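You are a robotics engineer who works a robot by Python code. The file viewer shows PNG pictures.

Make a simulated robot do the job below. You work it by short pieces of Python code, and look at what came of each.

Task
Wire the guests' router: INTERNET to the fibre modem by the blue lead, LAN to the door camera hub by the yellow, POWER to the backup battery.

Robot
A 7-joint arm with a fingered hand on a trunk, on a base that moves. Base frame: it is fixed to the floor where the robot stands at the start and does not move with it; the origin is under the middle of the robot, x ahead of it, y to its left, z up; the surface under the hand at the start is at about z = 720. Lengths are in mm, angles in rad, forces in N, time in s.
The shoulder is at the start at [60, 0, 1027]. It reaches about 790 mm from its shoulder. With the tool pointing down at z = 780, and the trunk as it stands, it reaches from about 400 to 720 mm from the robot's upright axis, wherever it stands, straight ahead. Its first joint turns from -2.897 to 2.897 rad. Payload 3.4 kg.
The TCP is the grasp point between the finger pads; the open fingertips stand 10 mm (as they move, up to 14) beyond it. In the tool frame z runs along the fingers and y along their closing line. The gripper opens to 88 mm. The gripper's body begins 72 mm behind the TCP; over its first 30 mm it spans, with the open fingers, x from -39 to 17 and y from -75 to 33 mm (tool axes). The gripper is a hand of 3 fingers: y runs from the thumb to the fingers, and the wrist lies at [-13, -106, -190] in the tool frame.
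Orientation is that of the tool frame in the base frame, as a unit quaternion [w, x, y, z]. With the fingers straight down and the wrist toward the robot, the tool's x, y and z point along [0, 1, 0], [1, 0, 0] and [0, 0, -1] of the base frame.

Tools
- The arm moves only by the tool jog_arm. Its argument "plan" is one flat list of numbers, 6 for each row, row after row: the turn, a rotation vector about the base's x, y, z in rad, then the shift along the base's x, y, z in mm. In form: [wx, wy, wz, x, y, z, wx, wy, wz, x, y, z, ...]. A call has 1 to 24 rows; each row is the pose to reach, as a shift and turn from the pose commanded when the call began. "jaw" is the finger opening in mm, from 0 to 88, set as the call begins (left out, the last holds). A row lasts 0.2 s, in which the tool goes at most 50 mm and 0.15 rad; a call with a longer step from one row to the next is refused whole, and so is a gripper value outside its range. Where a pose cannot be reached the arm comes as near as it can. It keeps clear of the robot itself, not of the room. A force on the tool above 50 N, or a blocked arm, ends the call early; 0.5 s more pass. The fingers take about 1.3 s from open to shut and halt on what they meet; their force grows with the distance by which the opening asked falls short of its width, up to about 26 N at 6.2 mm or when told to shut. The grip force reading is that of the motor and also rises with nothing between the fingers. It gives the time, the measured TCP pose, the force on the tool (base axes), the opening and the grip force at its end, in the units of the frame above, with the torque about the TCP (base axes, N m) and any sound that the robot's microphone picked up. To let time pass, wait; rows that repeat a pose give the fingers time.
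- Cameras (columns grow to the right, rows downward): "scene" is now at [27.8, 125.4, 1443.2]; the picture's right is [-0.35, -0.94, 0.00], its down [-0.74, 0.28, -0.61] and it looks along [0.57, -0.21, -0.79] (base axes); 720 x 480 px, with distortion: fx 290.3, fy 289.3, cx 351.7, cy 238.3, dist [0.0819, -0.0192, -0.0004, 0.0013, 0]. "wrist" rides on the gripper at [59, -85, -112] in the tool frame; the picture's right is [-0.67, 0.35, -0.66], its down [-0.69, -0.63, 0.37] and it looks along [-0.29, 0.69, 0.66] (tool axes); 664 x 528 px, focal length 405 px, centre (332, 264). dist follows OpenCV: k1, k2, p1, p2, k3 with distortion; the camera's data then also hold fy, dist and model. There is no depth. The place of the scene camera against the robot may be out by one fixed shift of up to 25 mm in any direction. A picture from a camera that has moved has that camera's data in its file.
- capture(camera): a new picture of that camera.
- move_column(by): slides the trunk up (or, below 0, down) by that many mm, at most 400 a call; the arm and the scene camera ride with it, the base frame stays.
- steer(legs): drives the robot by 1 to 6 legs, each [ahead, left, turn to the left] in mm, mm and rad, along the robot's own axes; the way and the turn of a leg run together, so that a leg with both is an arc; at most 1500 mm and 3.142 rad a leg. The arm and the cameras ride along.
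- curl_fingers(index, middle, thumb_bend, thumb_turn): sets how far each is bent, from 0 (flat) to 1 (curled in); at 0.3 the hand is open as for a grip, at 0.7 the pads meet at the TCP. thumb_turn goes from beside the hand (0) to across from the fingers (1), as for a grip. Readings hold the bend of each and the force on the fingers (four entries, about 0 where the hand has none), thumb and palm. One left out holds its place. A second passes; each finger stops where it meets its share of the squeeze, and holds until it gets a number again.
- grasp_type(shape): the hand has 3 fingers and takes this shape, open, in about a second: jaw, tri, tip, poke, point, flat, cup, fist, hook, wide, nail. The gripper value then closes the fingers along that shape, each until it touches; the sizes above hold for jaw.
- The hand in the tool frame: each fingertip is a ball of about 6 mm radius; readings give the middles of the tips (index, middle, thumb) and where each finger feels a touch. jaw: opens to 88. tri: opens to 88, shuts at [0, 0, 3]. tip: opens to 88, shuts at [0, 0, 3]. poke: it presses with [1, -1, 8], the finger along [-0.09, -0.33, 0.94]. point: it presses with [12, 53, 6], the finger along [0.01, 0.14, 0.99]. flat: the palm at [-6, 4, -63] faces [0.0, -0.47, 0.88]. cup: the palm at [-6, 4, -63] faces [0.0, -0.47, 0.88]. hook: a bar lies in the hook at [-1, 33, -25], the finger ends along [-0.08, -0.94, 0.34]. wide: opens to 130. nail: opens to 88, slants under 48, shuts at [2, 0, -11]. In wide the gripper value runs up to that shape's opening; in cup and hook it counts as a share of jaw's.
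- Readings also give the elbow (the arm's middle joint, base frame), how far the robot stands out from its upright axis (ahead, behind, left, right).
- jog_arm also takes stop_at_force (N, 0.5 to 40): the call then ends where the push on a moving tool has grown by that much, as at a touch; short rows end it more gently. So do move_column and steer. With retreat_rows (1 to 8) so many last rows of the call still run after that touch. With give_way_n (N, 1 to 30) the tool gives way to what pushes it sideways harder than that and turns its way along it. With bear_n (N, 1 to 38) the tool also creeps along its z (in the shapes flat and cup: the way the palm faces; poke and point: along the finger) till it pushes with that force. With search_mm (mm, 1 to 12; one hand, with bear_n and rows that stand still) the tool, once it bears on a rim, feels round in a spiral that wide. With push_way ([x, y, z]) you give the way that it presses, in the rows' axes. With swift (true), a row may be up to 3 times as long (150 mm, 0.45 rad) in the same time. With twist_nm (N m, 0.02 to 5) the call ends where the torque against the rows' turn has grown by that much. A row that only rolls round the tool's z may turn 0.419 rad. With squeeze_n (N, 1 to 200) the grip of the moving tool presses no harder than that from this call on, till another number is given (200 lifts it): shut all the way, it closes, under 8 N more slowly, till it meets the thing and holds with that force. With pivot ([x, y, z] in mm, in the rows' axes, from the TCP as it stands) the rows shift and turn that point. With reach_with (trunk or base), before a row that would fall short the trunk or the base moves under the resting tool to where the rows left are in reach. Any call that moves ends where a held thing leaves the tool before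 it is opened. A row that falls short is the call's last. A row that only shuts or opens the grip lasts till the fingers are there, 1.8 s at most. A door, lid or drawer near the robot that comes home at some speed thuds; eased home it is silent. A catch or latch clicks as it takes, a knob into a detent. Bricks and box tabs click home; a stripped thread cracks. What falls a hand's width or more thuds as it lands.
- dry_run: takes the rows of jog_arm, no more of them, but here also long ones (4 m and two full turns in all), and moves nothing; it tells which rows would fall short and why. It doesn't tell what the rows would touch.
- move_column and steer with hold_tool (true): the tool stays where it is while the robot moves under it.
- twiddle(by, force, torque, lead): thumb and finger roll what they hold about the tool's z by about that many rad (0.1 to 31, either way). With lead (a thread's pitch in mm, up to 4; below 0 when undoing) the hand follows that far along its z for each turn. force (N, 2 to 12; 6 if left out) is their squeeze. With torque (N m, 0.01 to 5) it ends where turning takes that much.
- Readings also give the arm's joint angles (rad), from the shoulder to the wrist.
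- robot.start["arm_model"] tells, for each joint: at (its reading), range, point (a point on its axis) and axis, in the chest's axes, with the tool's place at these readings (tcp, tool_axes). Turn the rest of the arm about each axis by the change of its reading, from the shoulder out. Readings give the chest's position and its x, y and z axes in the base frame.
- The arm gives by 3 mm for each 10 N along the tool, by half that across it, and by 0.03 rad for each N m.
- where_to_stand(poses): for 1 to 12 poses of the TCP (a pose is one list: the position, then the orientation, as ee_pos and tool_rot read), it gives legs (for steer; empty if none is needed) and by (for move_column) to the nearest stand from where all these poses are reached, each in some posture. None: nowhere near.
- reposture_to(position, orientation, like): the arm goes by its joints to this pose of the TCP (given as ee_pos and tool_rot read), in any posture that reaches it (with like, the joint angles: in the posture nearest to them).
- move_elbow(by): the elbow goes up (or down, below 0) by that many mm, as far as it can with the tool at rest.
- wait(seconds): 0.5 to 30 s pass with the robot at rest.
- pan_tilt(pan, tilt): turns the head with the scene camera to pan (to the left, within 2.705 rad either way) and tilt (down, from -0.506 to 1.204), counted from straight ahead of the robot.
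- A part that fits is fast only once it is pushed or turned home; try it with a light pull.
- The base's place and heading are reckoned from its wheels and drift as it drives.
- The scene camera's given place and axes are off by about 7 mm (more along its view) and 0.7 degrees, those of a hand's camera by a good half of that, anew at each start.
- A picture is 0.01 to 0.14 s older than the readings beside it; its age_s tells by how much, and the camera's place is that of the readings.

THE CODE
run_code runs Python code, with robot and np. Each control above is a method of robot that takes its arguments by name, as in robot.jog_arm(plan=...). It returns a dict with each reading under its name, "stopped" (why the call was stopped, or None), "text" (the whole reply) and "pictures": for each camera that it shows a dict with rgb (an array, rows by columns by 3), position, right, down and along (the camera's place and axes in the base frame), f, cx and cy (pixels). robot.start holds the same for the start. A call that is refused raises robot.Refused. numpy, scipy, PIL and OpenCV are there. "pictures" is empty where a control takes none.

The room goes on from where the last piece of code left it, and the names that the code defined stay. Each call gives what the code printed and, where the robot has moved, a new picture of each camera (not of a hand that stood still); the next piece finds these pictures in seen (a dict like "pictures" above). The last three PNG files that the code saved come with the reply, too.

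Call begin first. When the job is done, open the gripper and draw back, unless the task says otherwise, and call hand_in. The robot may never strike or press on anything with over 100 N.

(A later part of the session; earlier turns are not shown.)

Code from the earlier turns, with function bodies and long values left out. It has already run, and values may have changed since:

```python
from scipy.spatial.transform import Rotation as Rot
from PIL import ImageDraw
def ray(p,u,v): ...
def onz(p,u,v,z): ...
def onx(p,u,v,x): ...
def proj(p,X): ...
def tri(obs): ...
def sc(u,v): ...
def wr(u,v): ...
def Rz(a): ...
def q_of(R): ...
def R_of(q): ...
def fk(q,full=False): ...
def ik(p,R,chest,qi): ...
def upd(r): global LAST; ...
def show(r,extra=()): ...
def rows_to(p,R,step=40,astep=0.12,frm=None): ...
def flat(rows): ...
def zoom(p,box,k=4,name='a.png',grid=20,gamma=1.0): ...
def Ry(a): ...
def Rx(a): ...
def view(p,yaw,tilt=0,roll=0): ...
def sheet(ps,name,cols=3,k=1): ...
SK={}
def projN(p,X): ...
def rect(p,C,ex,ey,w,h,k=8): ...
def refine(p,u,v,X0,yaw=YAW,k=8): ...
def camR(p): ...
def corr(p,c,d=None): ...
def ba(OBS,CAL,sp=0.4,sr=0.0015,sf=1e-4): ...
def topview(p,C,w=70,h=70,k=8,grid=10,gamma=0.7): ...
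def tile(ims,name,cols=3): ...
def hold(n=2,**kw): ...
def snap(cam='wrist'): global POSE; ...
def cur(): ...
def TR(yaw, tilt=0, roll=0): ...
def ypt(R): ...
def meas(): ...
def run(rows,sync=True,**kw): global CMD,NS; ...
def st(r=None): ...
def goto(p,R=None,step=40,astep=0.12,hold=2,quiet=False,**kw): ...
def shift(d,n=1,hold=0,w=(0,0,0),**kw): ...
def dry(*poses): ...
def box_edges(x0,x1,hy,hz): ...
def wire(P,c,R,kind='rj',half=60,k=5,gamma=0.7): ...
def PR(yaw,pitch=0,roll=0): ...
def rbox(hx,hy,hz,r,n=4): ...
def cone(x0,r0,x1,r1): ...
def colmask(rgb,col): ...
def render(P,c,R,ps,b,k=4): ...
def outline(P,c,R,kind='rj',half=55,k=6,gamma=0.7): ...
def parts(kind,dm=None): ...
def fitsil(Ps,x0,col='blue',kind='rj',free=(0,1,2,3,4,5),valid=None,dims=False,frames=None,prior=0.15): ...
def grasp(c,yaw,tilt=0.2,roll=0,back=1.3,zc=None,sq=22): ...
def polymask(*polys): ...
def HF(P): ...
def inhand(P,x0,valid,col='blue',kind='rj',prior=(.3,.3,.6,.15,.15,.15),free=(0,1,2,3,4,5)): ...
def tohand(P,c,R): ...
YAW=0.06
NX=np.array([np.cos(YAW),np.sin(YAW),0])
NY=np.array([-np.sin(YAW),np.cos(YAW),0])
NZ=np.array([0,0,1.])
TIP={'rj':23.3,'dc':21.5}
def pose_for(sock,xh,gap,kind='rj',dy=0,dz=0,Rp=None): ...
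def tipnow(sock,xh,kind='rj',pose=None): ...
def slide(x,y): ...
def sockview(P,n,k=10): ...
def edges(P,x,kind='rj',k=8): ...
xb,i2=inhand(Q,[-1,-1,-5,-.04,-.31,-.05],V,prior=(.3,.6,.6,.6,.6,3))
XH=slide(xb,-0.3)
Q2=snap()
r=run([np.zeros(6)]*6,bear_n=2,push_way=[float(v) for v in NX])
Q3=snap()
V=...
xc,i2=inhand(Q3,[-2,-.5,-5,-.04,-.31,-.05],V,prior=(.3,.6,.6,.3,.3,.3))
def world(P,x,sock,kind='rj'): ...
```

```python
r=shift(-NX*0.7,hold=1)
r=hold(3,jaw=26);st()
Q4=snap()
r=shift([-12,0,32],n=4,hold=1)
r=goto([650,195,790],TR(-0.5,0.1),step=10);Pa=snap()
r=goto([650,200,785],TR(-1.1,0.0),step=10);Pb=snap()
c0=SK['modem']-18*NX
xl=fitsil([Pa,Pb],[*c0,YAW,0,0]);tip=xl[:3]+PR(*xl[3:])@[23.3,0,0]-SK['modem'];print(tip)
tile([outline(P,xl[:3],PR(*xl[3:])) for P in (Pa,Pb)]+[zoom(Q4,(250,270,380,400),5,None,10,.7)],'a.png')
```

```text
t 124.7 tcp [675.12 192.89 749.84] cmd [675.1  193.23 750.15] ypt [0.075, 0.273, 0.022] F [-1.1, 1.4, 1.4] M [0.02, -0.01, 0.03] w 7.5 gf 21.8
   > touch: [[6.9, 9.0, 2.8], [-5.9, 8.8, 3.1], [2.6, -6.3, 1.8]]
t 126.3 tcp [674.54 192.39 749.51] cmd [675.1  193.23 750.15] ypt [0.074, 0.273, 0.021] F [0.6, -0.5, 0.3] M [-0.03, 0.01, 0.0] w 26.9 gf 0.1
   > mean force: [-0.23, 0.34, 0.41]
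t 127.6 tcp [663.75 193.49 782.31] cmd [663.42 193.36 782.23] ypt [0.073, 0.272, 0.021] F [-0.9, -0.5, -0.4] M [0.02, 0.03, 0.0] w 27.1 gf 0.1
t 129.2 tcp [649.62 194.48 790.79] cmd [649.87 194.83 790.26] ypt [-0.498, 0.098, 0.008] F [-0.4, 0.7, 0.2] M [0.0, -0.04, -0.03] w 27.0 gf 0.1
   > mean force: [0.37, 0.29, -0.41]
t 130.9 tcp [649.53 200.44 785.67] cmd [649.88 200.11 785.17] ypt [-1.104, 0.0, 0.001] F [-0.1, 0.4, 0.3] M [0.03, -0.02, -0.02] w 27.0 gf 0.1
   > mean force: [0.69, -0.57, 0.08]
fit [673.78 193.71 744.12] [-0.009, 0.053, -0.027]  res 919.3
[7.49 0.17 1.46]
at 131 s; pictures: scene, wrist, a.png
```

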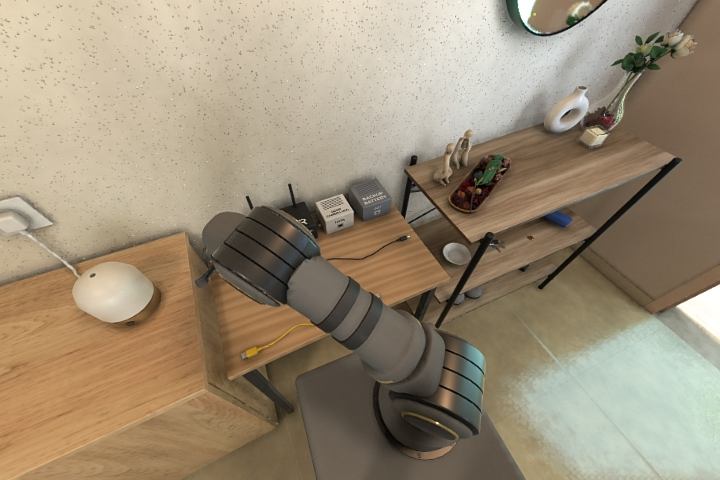

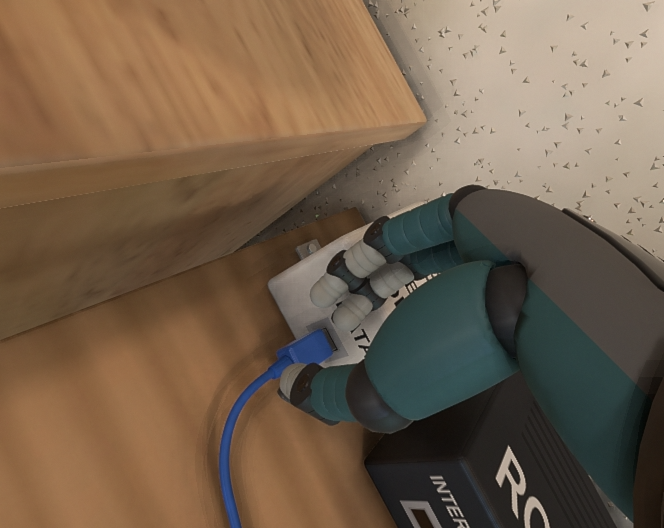

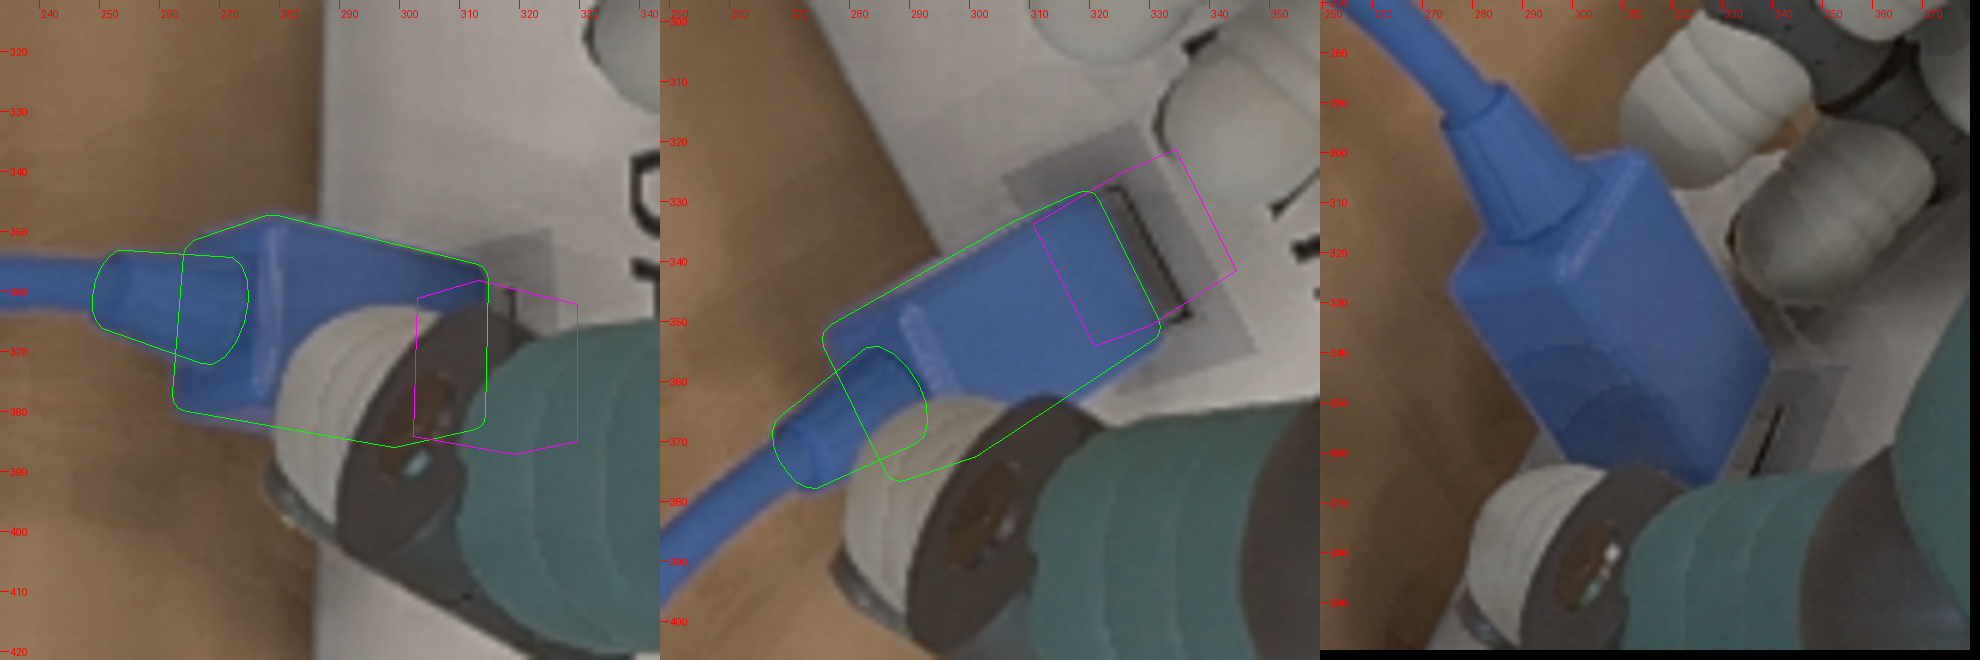

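```python
r=goto([668,180,790],TR(-0.2,0.1),step=10);Pc=snap()
r=goto([680,180,790],TR(0.35,0.1),step=10);Pd=snap()
xl=fitsil([Pc,Pd],[*c0,YAW,0,0]);tip=xl[:3]+PR(*xl[3:])@[23.3,0,0]-SK['modem'];print(tip)
def sockdraw(im,P,c,n,half=55,k=6):
    u0,v0=np.round(proj(P,c)).astype(int);b=np.array([u0-half,v0-half]);d=ImageDraw.Draw(im)
    pts=[tuple((proj(P,SK[n]+a*11.2*NY+e*9.2*NZ)-b+.5)*k) for a,e in((1,1),(1,-1),(-1,-1),(-1,1),(1,1))];d.line(pts,fill='red');return im
tile([sockdraw(outline(P,xl[:3],PR(*xl[3:])),P,xl[:3],'modem') for P in (Pc,Pd)],'a.png')
```

```text
t 133.1 tcp [668.01 179.04 787.39] cmd [668.   179.81 789.48] ypt [-0.2, 0.096, 0.003] F [-0.3, -0.1, -0.2] M [-0.01, -0.02, 0.01] w 27.0 gf 0.0
   > mean force: [-0.13, -0.17, 0.32]
t 134.9 tcp [679.63 180.48 789.29] cmd [680. 180. 790.] ypt [0.347, 0.097, -0.004] F [-2.6, -0.7, 1.0] M [-0.03, -0.01, -0.07] w 27.2 gf 0.0
   > mean force: [-2.01, -1.1, 0.74]
   > touch: [-, -, [-3.0, -24.2, 4.1]]
fit [671.64 192.07 746.7 ] [0.056, -0.07, -0.121]  res 140.0
[5.29 0.04 1.19]
at 135 s; pictures: scene, wrist, a.png
```

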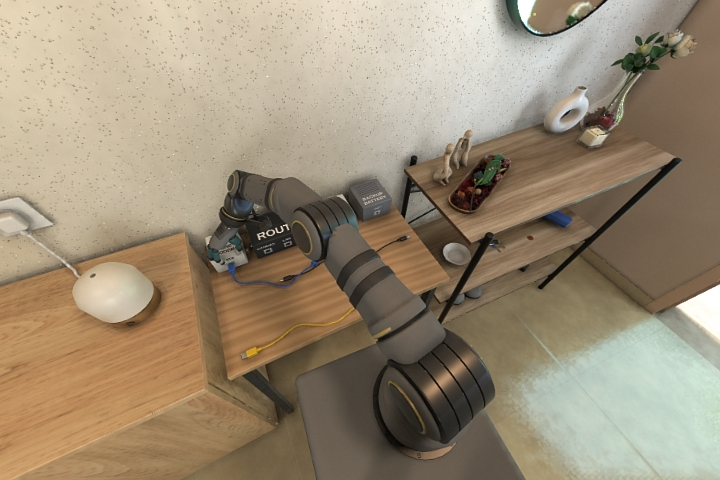

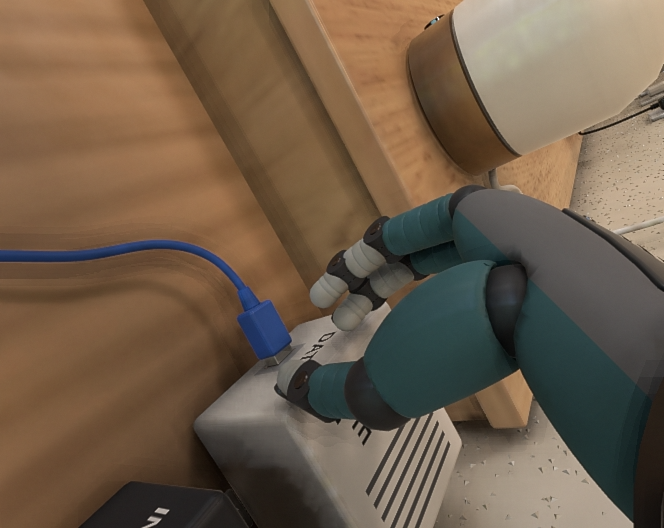

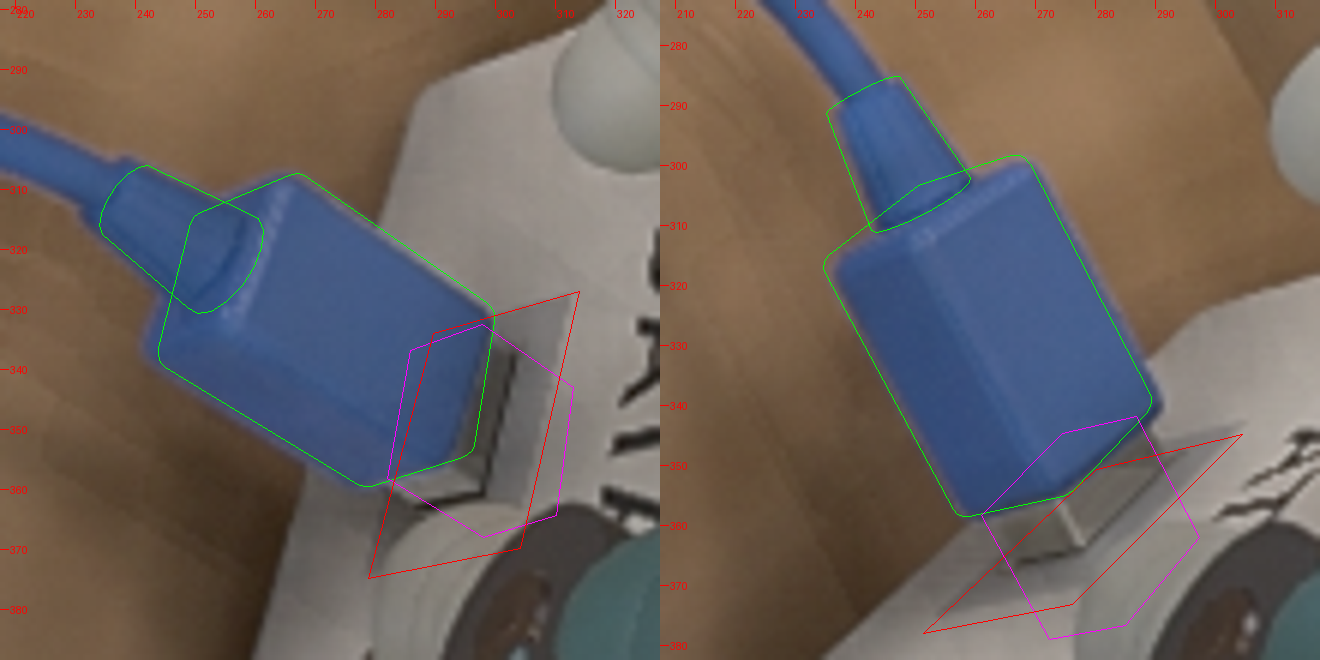

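```python
r=goto([645,190,795],TR(YAW,0.25),step=10)
r=upd(robot.grasp_type(shape='tip'));r=hold(2,jaw=22)
def at(sock,d,R,dy=0,dz=0): return SK[sock]+d*NX+dy*NY+dz*NZ-R@np.array([0,-0.5,3.])
R=TR(YAW,0.25)
r=goto(at('modem',-37,R,0,25),R,step=10,quiet=True)
r=goto(at('modem',-37,R,0,0.7),R,step=4,stop_at_force=3)
Q=snap()
r=hold(3,jaw=0,squeeze_n=8);st();print(r['fingertips'],r['finger forces'])
Q2=snap()
tile([zoom(q,(260,280,390,410),5,None,10,.7) for q in (Q,Q2)],'a.png')
```

```text
t 136.2 tcp [646.2  189.86 794.91] cmd [645.2  189.98 794.98] ypt [0.057, 0.255, -0.003] F [-0.3, -0.8, 0.5] M [-0.02, -0.02, -0.01] w 26.7 gf 0.0
   > mean force: [-0.46, 0.3, -0.24]
t 142.1 tcp [651.94 192.23 746.43] cmd [651.87 191.67 747.32] ypt [0.061, 0.254, -0.005] F [0.7, 0.3, 0.3] M [0.0, 0.0, 0.01] w 22.2 gf 0.1
   > mean force: [0.0, -0.37, -0.18]
t 144.1 tcp [651.71 192.47 746.09] cmd [651.87 191.67 747.32] ypt [0.06, 0.255, -0.004] F [0.5, 1.4, 1.3] M [-0.02, 0.02, -0.02] w 0.1 gf 8.3
   > mean force: [-0.04, 0.79, 0.64]
   > touch: [[1.5, -0.1, 3.9], -, [1.4, -5.8, 4.4]]
[[4.2, 3.0, 2.6], [-7.2, -3.6, -45.3], [1.7, -10.2, 3.0]] [7.2, 0.0, 0.0, 0.1, 7.8, 0.1]
at 144 s; pictures: scene, wrist, a.png
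```

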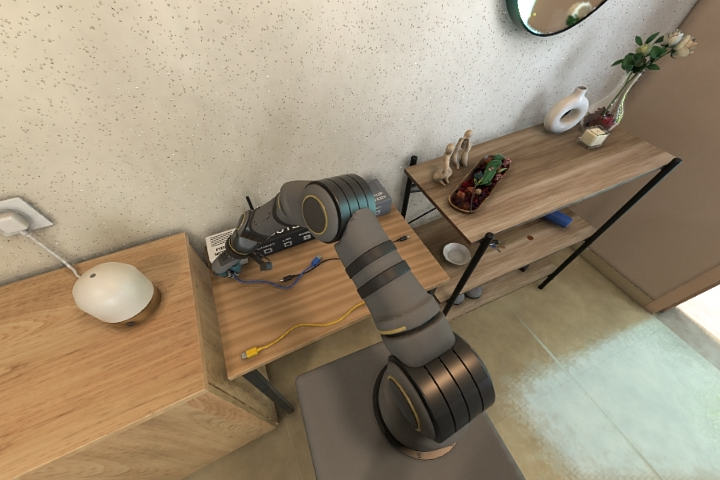

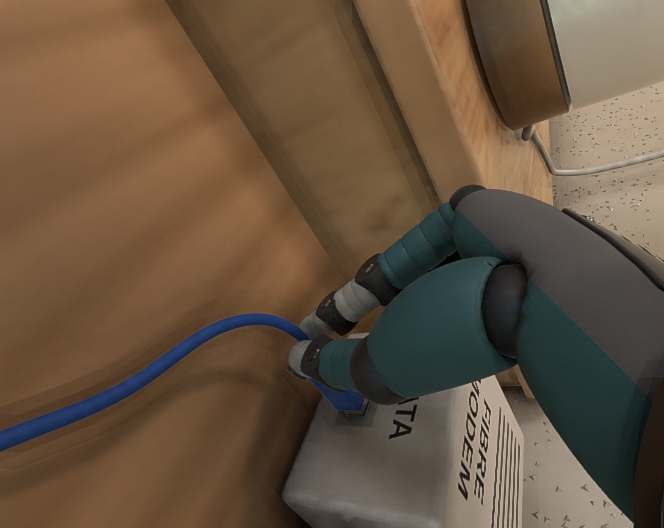

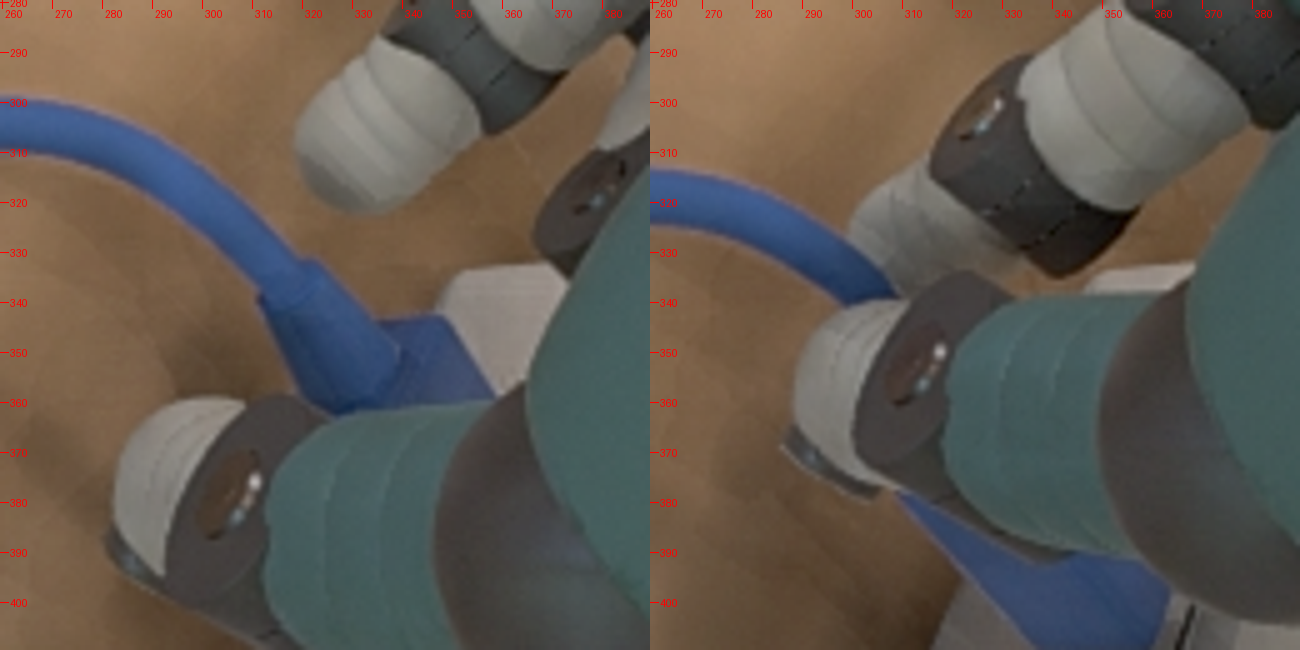

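```python
r=hold(3,jaw=6,squeeze_n=20);st();print(r['fingertips'],r['finger forces'])
Q=snap()
r=shift(NX*12,n=16,stop_at_force=12);print(r['fingertips'],r['finger forces'])
Q2=snap()
tile([zoom(q,(260,300,390,430),5,None,10,.7) for q in (Q,Q2)],'a.png')
```

```text
t 145.5 tcp [651.31 192.02 745.59] cmd [651.87 191.67 747.32] ypt [0.06, 0.254, -0.005] F [0.7, -0.5, 0.1] M [0.03, -0.04, -0.02] w 8.4 gf 0.0
   > mean force: [0.12, -0.07, 0.48]
   > touch: [-, -, [-0.9, -3.9, 3.7]]
[[0.9, 8.8, 3.4], [-6.5, -3.0, -39.8], [-0.4, -10.0, 2.3]] [0.0, 0.1, 0.1, 0.0, 0.4, 0.0]
t 149.1 tcp [658.03 191.86 746.04] cmd [663.85 192.39 747.32] ypt [0.064, 0.244, -0.005] F [-11.0, -1.0, 1.1] M [0.01, 0.07, 0.0] w 5.8 gf 0.1
   > touch: [[-1.7, 6.8, 4.1], -, [-1.9, -8.0, 4.3]]
[[0.9, 8.8, 3.4], [-6.5, -3.0, -39.8], [1.2, -10.2, 3.0]] [4.9, 0.0, 0.1, 0.0, 6.9, 0.0]
at 149 s; pictures: scene, wrist, a.png
```

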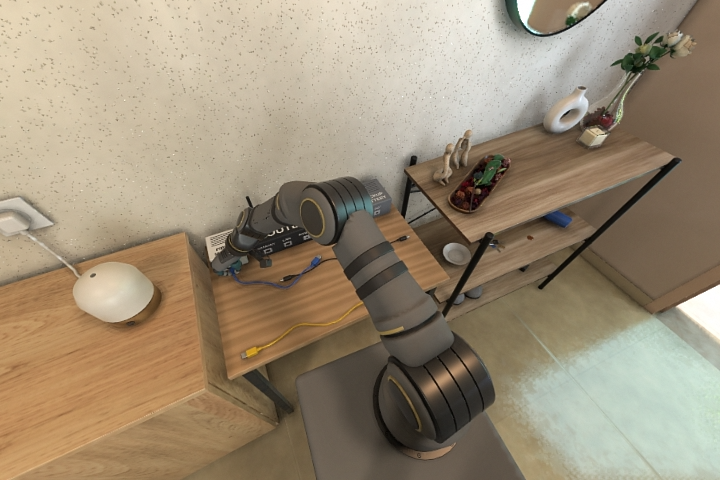

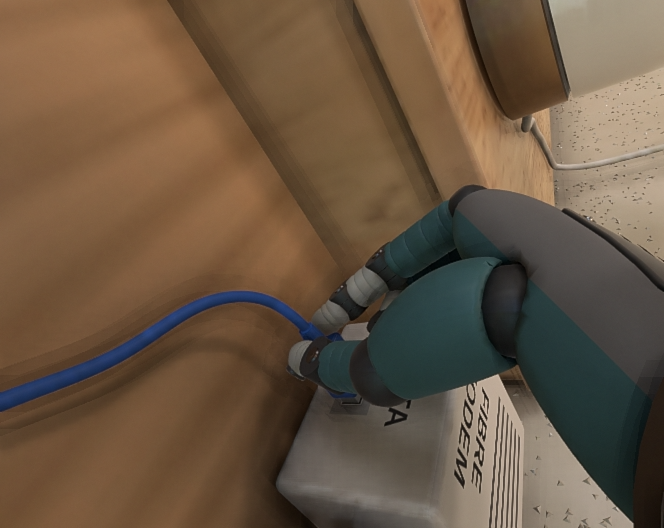

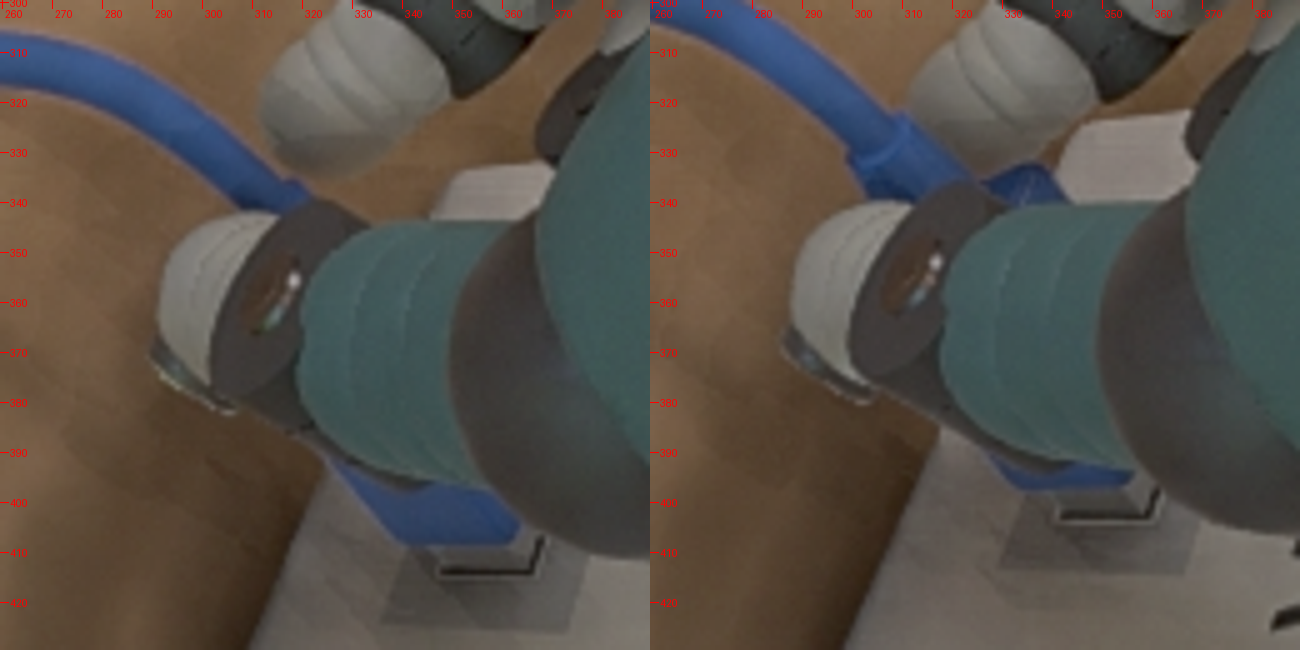

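```python
r=run([np.zeros(6)]*12,bear_n=20,push_way=[float(v) for v in NX]);st();print(r['fingertips'],r['finger forces'])
Q2=snap()
tile([zoom(q,(260,300,390,430),5,None,10,.7) for q in (Q2,)],'a.png')
```

```text
t 152.1 tcp [668.73 194.26 747.77] cmd [668.73 194.26 747.77] ypt [0.066, 0.242, -0.003] F [-14.6, -1.1, 3.8] M [0.02, 0.08, 0.0] w 6.6 gf 5.0
   > mean force: [-13.32, -1.62, 1.57]
   > touch: [[0.9, 5.8, 3.9], -, [6.9, -7.9, 3.5]]
   > heard: snap
[[1.1, 9.3, 4.4], [-6.7, -2.3, -49.0], [9.4, -8.7, 2.0]] [7.8, 0.1, 0.0, 0.0, 16.4, 0.1]
at 152 s; pictures: scene, wrist, a.png
```

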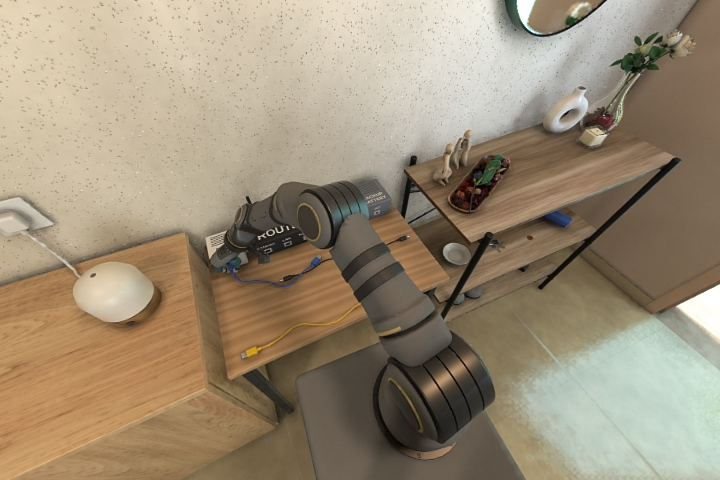

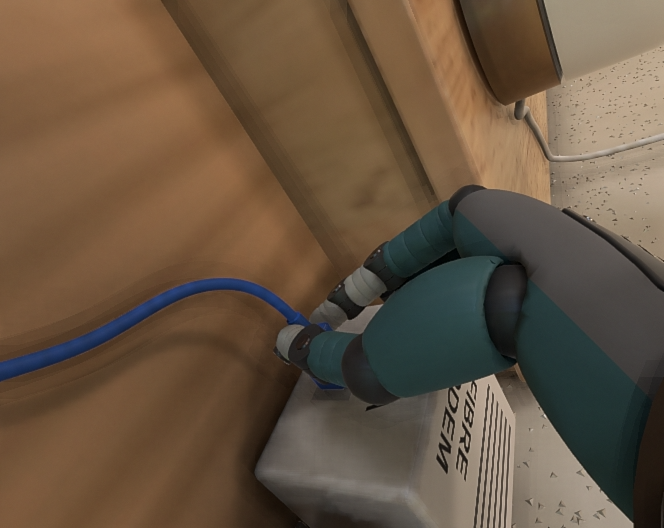

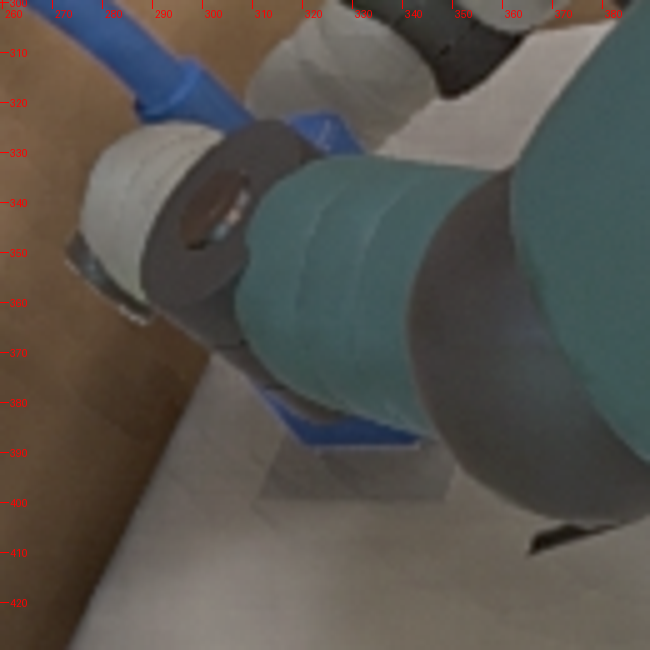

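```python
R=TR(YAW,0.25)
r=shift(-NX*13,n=5,hold=1)
r=hold(2,jaw=24)
r=goto(at('modem',-17,R,0,0.7),R,step=4,stop_at_force=4)
Q=snap()
r=hold(3,jaw=0,squeeze_n=10);st();print(r['fingertips'])
r=shift(-NX*4,n=8,stop_at_force=3.5);r=upd(robot.wait(seconds=.5));st()
Q2=snap()
r=hold(3,jaw=26)
r=goto(at('modem',-30,R,-5,50),TR(0.1,0.1),step=8)
Q3=snap()
xl=fitsil([Q3],[*(SK['modem']-12*NX),YAW,0,0],prior=[.3,.3,2,.3,.3,.3]);print(xl[:3]+PR(*xl[3:])@[23.3,0,0]-SK['modem'])
tile([zoom(q,(260,280,390,410),5,None,10,.7) for q in (Q,Q2)]+[outline(Q3,xl[:3],PR(*xl[3:]))],'a.png')
```

```text
t 153.9 tcp [661.76 193.19 747.  ] cmd [655.75 193.48 747.77] ypt [0.061, 0.251, -0.005] F [-3.6, 0.5, 0.4] M [0.01, 0.04, -0.01] w 6.5 gf 3.4
   > touch: [[-2.3, 5.6, 3.5], -, [-0.3, -6.5, 2.9]]
  !! off by [ 7.32 -2.35 -0.96]
t 156.8 tcp [679.14 190.42 746.54] cmd [679.14 190.42 746.54] ypt [0.062, 0.253, 0.002] F [-0.8, 1.0, -0.1] M [0.04, 0.0, 0.02] w 24.4 gf 0.0
   > mean force: [-0.35, 0.41, -0.03]
   > touch: [-, [-8.8, 27.9, -25.7], -]
t 158.7 tcp [679.43 190.46 746.46] cmd [679.14 190.42 746.54] ypt [0.061, 0.253, 0.003] F [-0.1, 1.1, 0.5] M [0.03, -0.01, 0.03] w 10.2 gf 9.8
   > mean force: [-0.02, 0.65, 0.01]
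   > touch: [[0.0, 9.6, 2.9], -, [0.6, -5.8, 1.9]]
[[-0.1, 11.9, 2.6], [-7.6, -3.4, -44.7], [0.1, -9.4, 1.9]]
t 160.2 tcp [678.65 190.43 746.37] cmd [678.65 190.43 746.37] ypt [0.057, 0.255, 0.002] F [2.4, 1.6, -0.2] M [0.01, 0.0, 0.0] w 9.9 gf 10.2
   > touch: [[-0.1, 8.8, 3.0], -, [0.2, -6.5, 1.9]]
   > stopped in row 5: the force on the tool changed by as much as was asked; the commanded pose now lies on the row's line, as far along as the tool got
t 160.7 tcp [678.63 190.44 746.36] cmd [678.65 190.43 746.37] ypt [0.057, 0.254, 0.002] F [1.3, -0.1, 0.2] M [-0.01, 0.02, 0.0] w 9.9 gf 10.1
   > mean force: [2.39, 0.81, -0.13]
   > touch: [[0.2, 7.8, 3.5], -, [-0.6, -5.8, 1.8]]
t 164.2 tcp [657.85 187.26 797.35] cmd [658.5  187.13 797.07] ypt [0.098, 0.1, 0.002] F [0.4, 0.0, 0.2] M [0.0, 0.0, -0.01] w 24.8 gf 0.1
   > mean force: [-0.11, -0.18, 0.4]
fit [672.41 192.38 743.84] [0.361, -0.713, 0.1]  res 234.1
[ -0.67   5.28 -15.29]
at 164 s; pictures: scene, wrist, a.png
```

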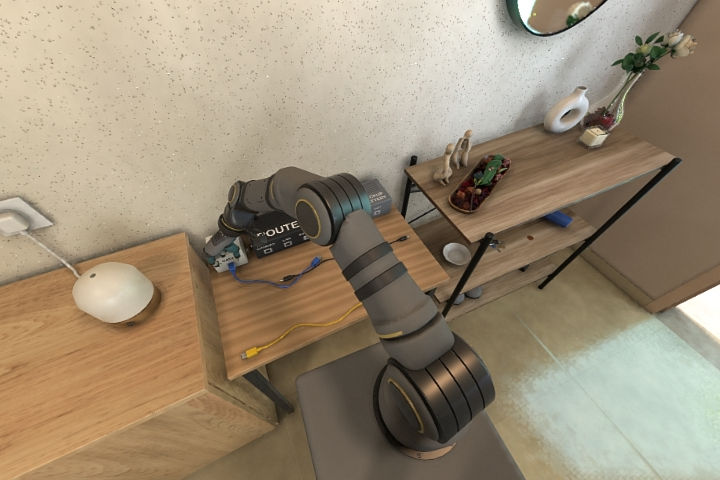

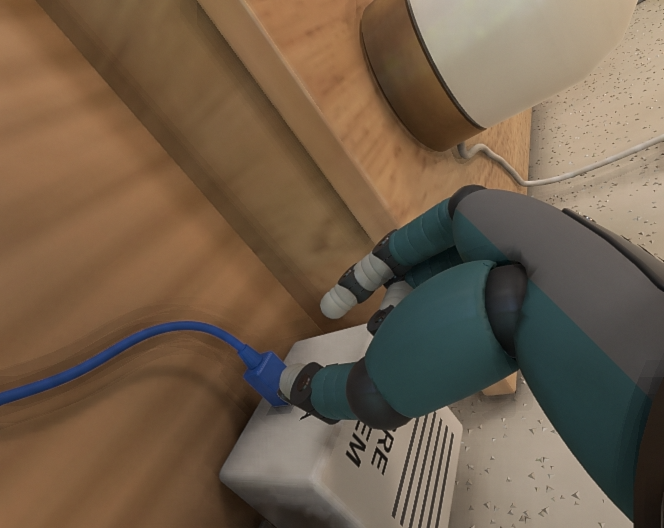

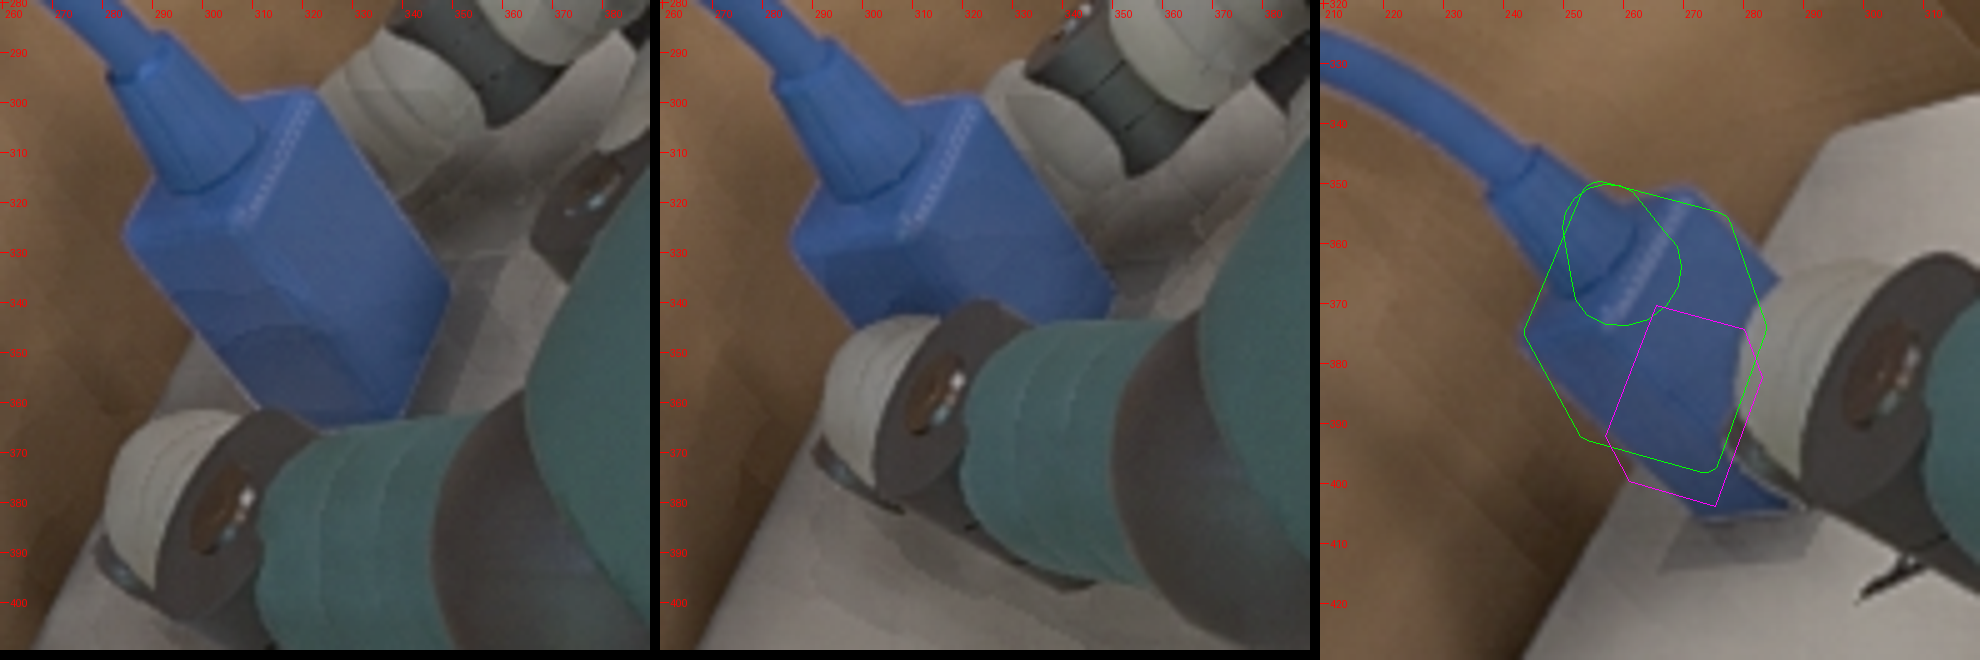

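```python
r=goto([630,150,810],TR(-0.2,0.15),step=20,quiet=True)
r=upd(robot.grasp_type(shape='tri'));r=hold(2,jaw=28)
Sx=snap('scene');g=onz(Sx,316,261,727);print(g)
r=goto([g[0]-5,g[1]-25,795],TR(-0.6,0.15),step=20);Pa=snap()
r=goto([g[0]+5,g[1]-35,785],TR(-1.1,0.15),step=20);Pb=snap();print(r['joint angles'])
tile([topview(P,[g[0],g[1],733],140,140,5) for P in (Pa,Pb)],'a.png')
```

```text
[628.32 -39.56 727.  ]
t 171.6 tcp [623.24 -66.12 793.58] cmd [623.3  -64.95 794.64] ypt [-0.601, 0.148, 0.004] F [0.7, 0.1, 0.8] M [-0.01, -0.02, 0.0] w 27.4 gf 0.0
   > mean force: [-0.01, -0.44, 0.19]
t 173.1 tcp [634.26 -74.94 786.82] cmd [633.51 -74.64 785.36] ypt [-1.1, 0.157, 0.001] F [-0.1, -0.5, 0.3] M [0.03, 0.0, 0.04] w 27.4 gf 0.0
   > mean force: [0.31, -0.39, 0.03]
[0.89, 0.857, 0.956, 2.096, 1.065, -0.347, -2.007]
at 173 s; pictures: scene, wrist, a.png
```

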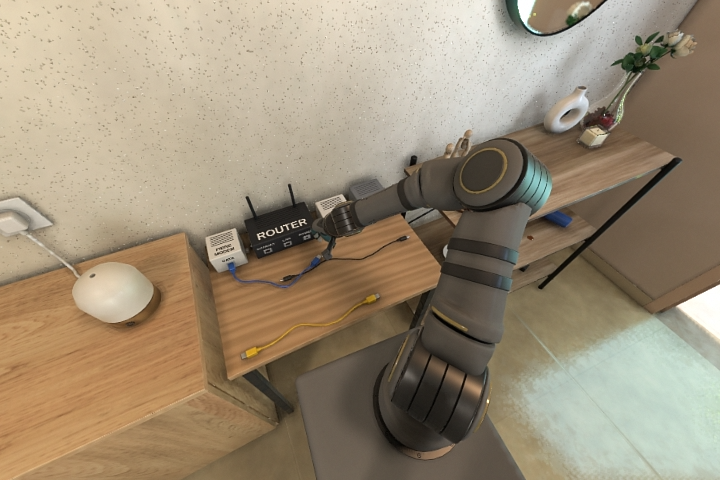

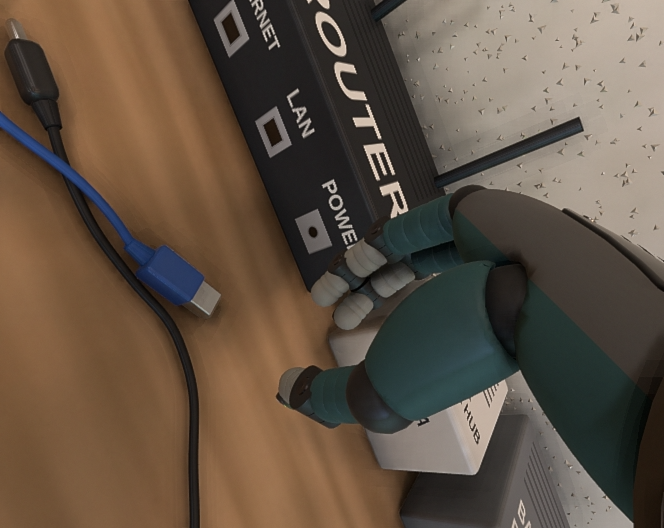

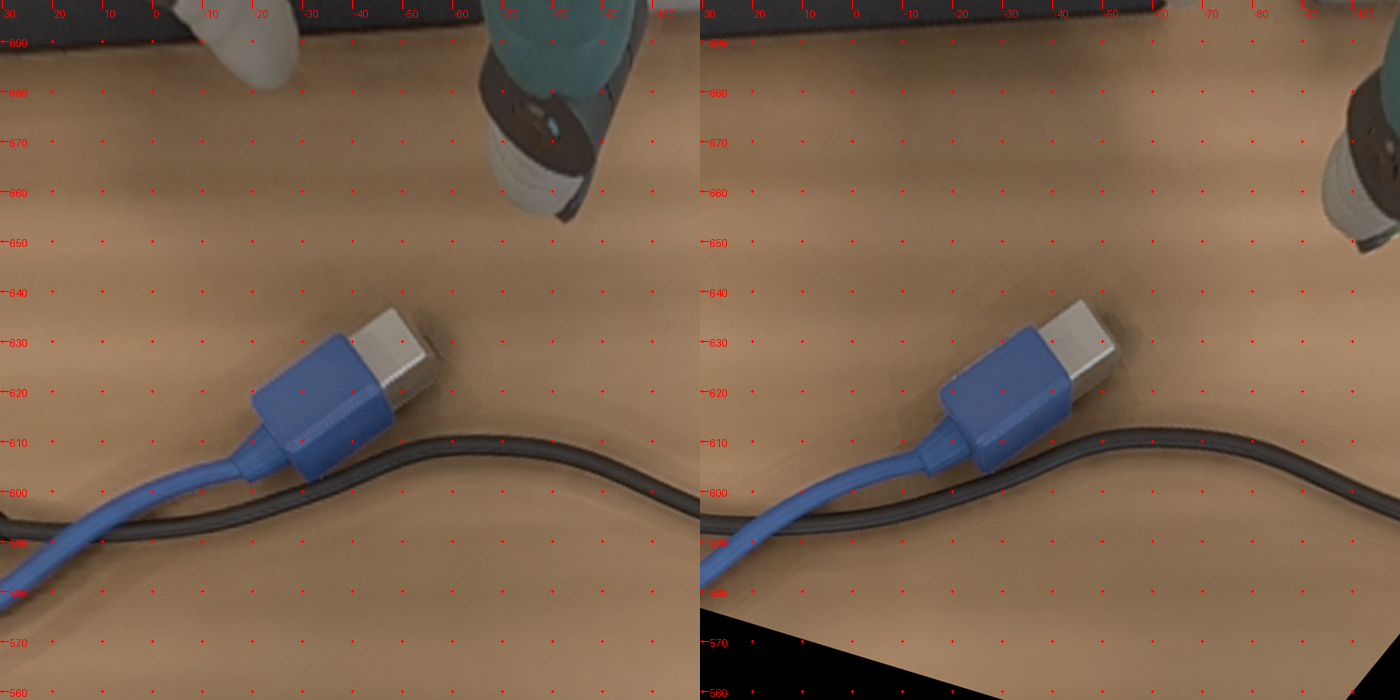

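```python
print(tri([(Pa,*proj(Pa,[609.3,-62,733])),(Pb,*proj(Pb,[610.7,-60,733]))]), onz(Pb,*proj(Pb,[610.5,-65,733]),722))
R=TR(-1.5,0.0,0.04)
r=goto([649,-73,750],R,step=12,quiet=True);print(r['fingertips'])
r=goto([649,-73,730],R,step=2,stop_at_force=2.5)
if r['stopped']: shift([0,0,.7],hold=1)
r=shift([-33,0,0],n=11,hold=1,stop_at_force=5)
r=shift([3,0,35],n=4,hold=1)
r=goto([632,-62,785],TR(-1.0,0.15),step=20);Pb=snap()
tile([topview(P,[g[0]-20,g[1],727],140,140,5) for P in (Pb,)],'a.png')
```

```text
(array([614.07, -60.64, 726.11]), [0.5, 0.5]) [616.79 -66.49 722.  ]
[[6.8, 19.6, 2.6], [-8.8, 20.7, 3.9], [0.0, -20.9, 2.9]]
t 177.2 tcp [647.77 -71.94 730.99] cmd [647.77 -71.94 730.99] ypt [-1.502, 0.002, 0.036] F [-0.2, -0.2, 1.5] M [-0.01, 0.05, 0.04] w 28.0 gf 0.0
   > mean force: [-0.12, 0.24, 1.94]
   > touch: [-, -, [3.4, -23.6, 10.4]]
   > stopped in row 12: the force on the tool changed by as much as was asked; the commanded pose now lies on the row's line, as far along as the tool got
t 177.7 tcp [647.5  -71.32 731.71] cmd [647.63 -71.63 731.7 ] ypt [-1.502, 0.002, 0.036] F [0.6, 1.0, -0.7] M [-0.02, -0.02, 0.0] w 27.6 gf 0.0
t 180.4 tcp [614.85 -72.1  732.03] cmd [614.71 -71.79 731.81] ypt [-1.501, 0.002, 0.036] F [0.4, 0.1, 1.1] M [-0.02, 0.02, -0.03] w 28.4 gf 0.1
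t 181.5 tcp [618.81 -71.47 763.89] cmd [617.98 -71.71 766.08] ypt [-1.502, 0.003, 0.036] F [0.1, -0.5, -0.1] M [0.0, 0.05, -0.01] w 28.2 gf 0.2
t 183.2 tcp [632.32 -61.49 785.29] cmd [632.06 -61.9  785.06] ypt [-1.001, 0.147, 0.001] F [-0.2, -0.5, 0.1] M [-0.01, 0.0, -0.02] w 28.2 gf 0.1
   > mean force: [0.02, 0.05, -0.16]
at 183 s; pictures: scene, wrist, a.png
```

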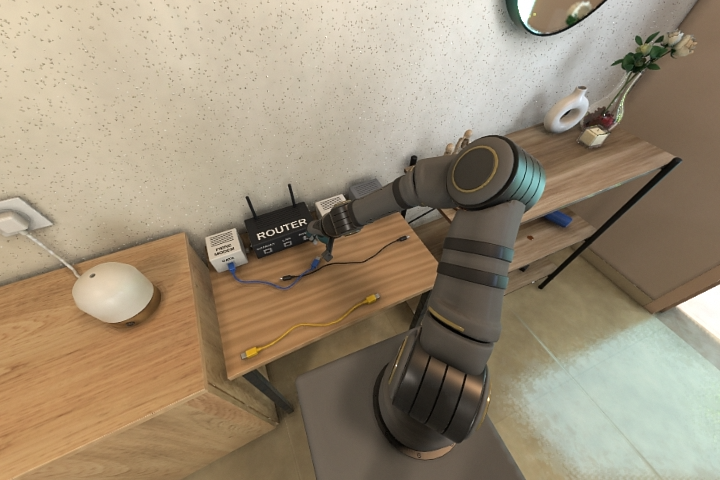

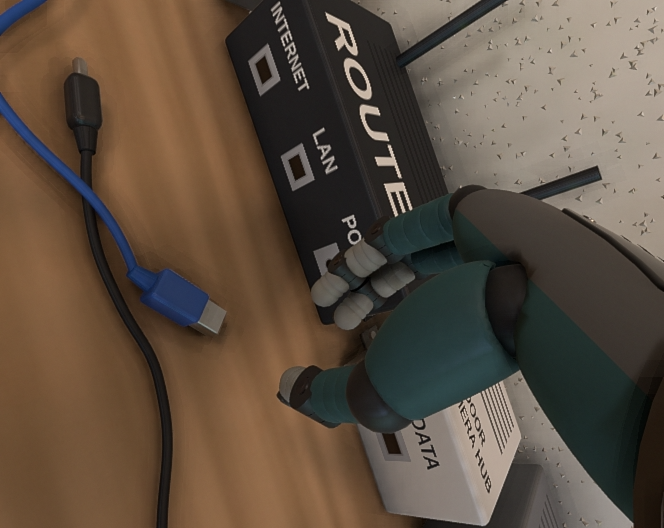

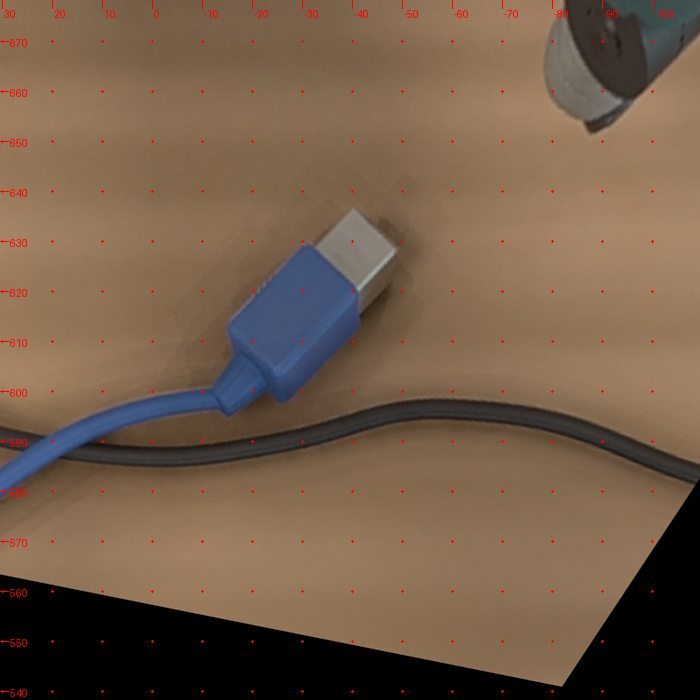

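```python
r=hold(2,jaw=22)
r=goto([622,-45,775],TR(-0.6,0.15),step=20,quiet=True);Pa=snap()
xl=fitsil([Pa,Pb],[613.5,-28,727,-.72,0,0])
def grasp(c,yaw,tilt=0.2,roll=0,back=1.3,sq=18,ztcp=731.5):
    R=TR(yaw,tilt,roll);c=np.array(c,float)-back*np.array([np.cos(yaw),np.sin(yaw),0])
    p=c-R@np.array([0,-0.5,3.]);p[2]=ztcp
    goto(p+[0,0,20],R,step=12,quiet=True)
    r=goto(p,R,step=2,stop_at_force=2.5)
    if r['stopped']: shift([0,0,.6],hold=1)
    Pg=snap()
    r=hold(3,jaw=0,squeeze_n=sq);st();print(r['fingertips'],r['finger forces'])
    return Pg
Pg=grasp(xl[:3],xl[3],0.15,0,back=1.5)
r=shift([0,0,18],n=4,hold=2);print(r['fingertips'],r['finger forces'])
P3=snap()
tile([outline(Pa,xl[:3],PR(*xl[3:]),k=5)]+[zoom(P,(260,280,380,400),5,None,10,.7) for P in (Pg,P3)],'a.png')
```

```text
fit [608.34 -30.27 736.69] [-0.649, -0.217, 0.171]  res 324.6
t 190.0 tcp [605.7  -29.49 732.12] cmd [605.7  -29.49 732.12] ypt [-0.65, 0.15, -0.002] F [-0.5, -1.5, 1.9] M [-0.01, 0.02, 0.01] w 22.4 gf 0.0
   > mean force: [-0.53, 0.25, 1.55]
   > stopped in row 13: the force on the tool changed by as much as was asked; the commanded pose now lies on the row's line, as far along as the tool got
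t 190.4 tcp [605.94 -30.13 732.77] cmd [605.82 -29.81 732.74] ypt [-0.65, 0.15, -0.002] F [0.8, -0.6, 0.5] M [0.02, 0.0, 0.02] w 22.4 gf 0.1
t 191.6 tcp [606.03 -29.59 733.52] cmd [605.82 -29.81 732.74] ypt [-0.65, 0.15, -0.002] F [-1.5, 0.8, 0.4] M [-0.01, 0.0, 0.01] w 7.5 gf 18.3
   > mean force: [-0.12, -0.04, 0.81]
   > touch: [[6.9, 8.6, 4.0], [-8.2, 6.8, 2.9], [0.2, -6.7, 2.4]]
[[7.4, 10.7, 2.6], [-7.8, 11.0, 4.0], [-0.1, -9.8, 3.7]] [8.6, 8.9, 0.0, 0.1, 15.7, 0.0]
t 192.9 tcp [605.35 -30.09 751.52] cmd [605.66 -29.9  751.  ] ypt [-0.651, 0.149, -0.002] F [0.4, 0.0, -0.2] M [0.02, 0.01, 0.04] w 7.0 gf 18.0
   > mean force: [-0.49, -0.01, 0.46]
   > touch: [[7.3, 7.8, 4.4], [-8.2, 8.8, 2.9], [-0.1, -6.2, 2.4]]
[[9.0, 10.6, 2.9], [-7.8, 11.0, 4.0], [0.4, -8.5, 2.6]] [9.1, 9.7, 0.0, 0.0, 17.5, 0.1]
at 193 s; pictures: scene, wrist, a.png
```

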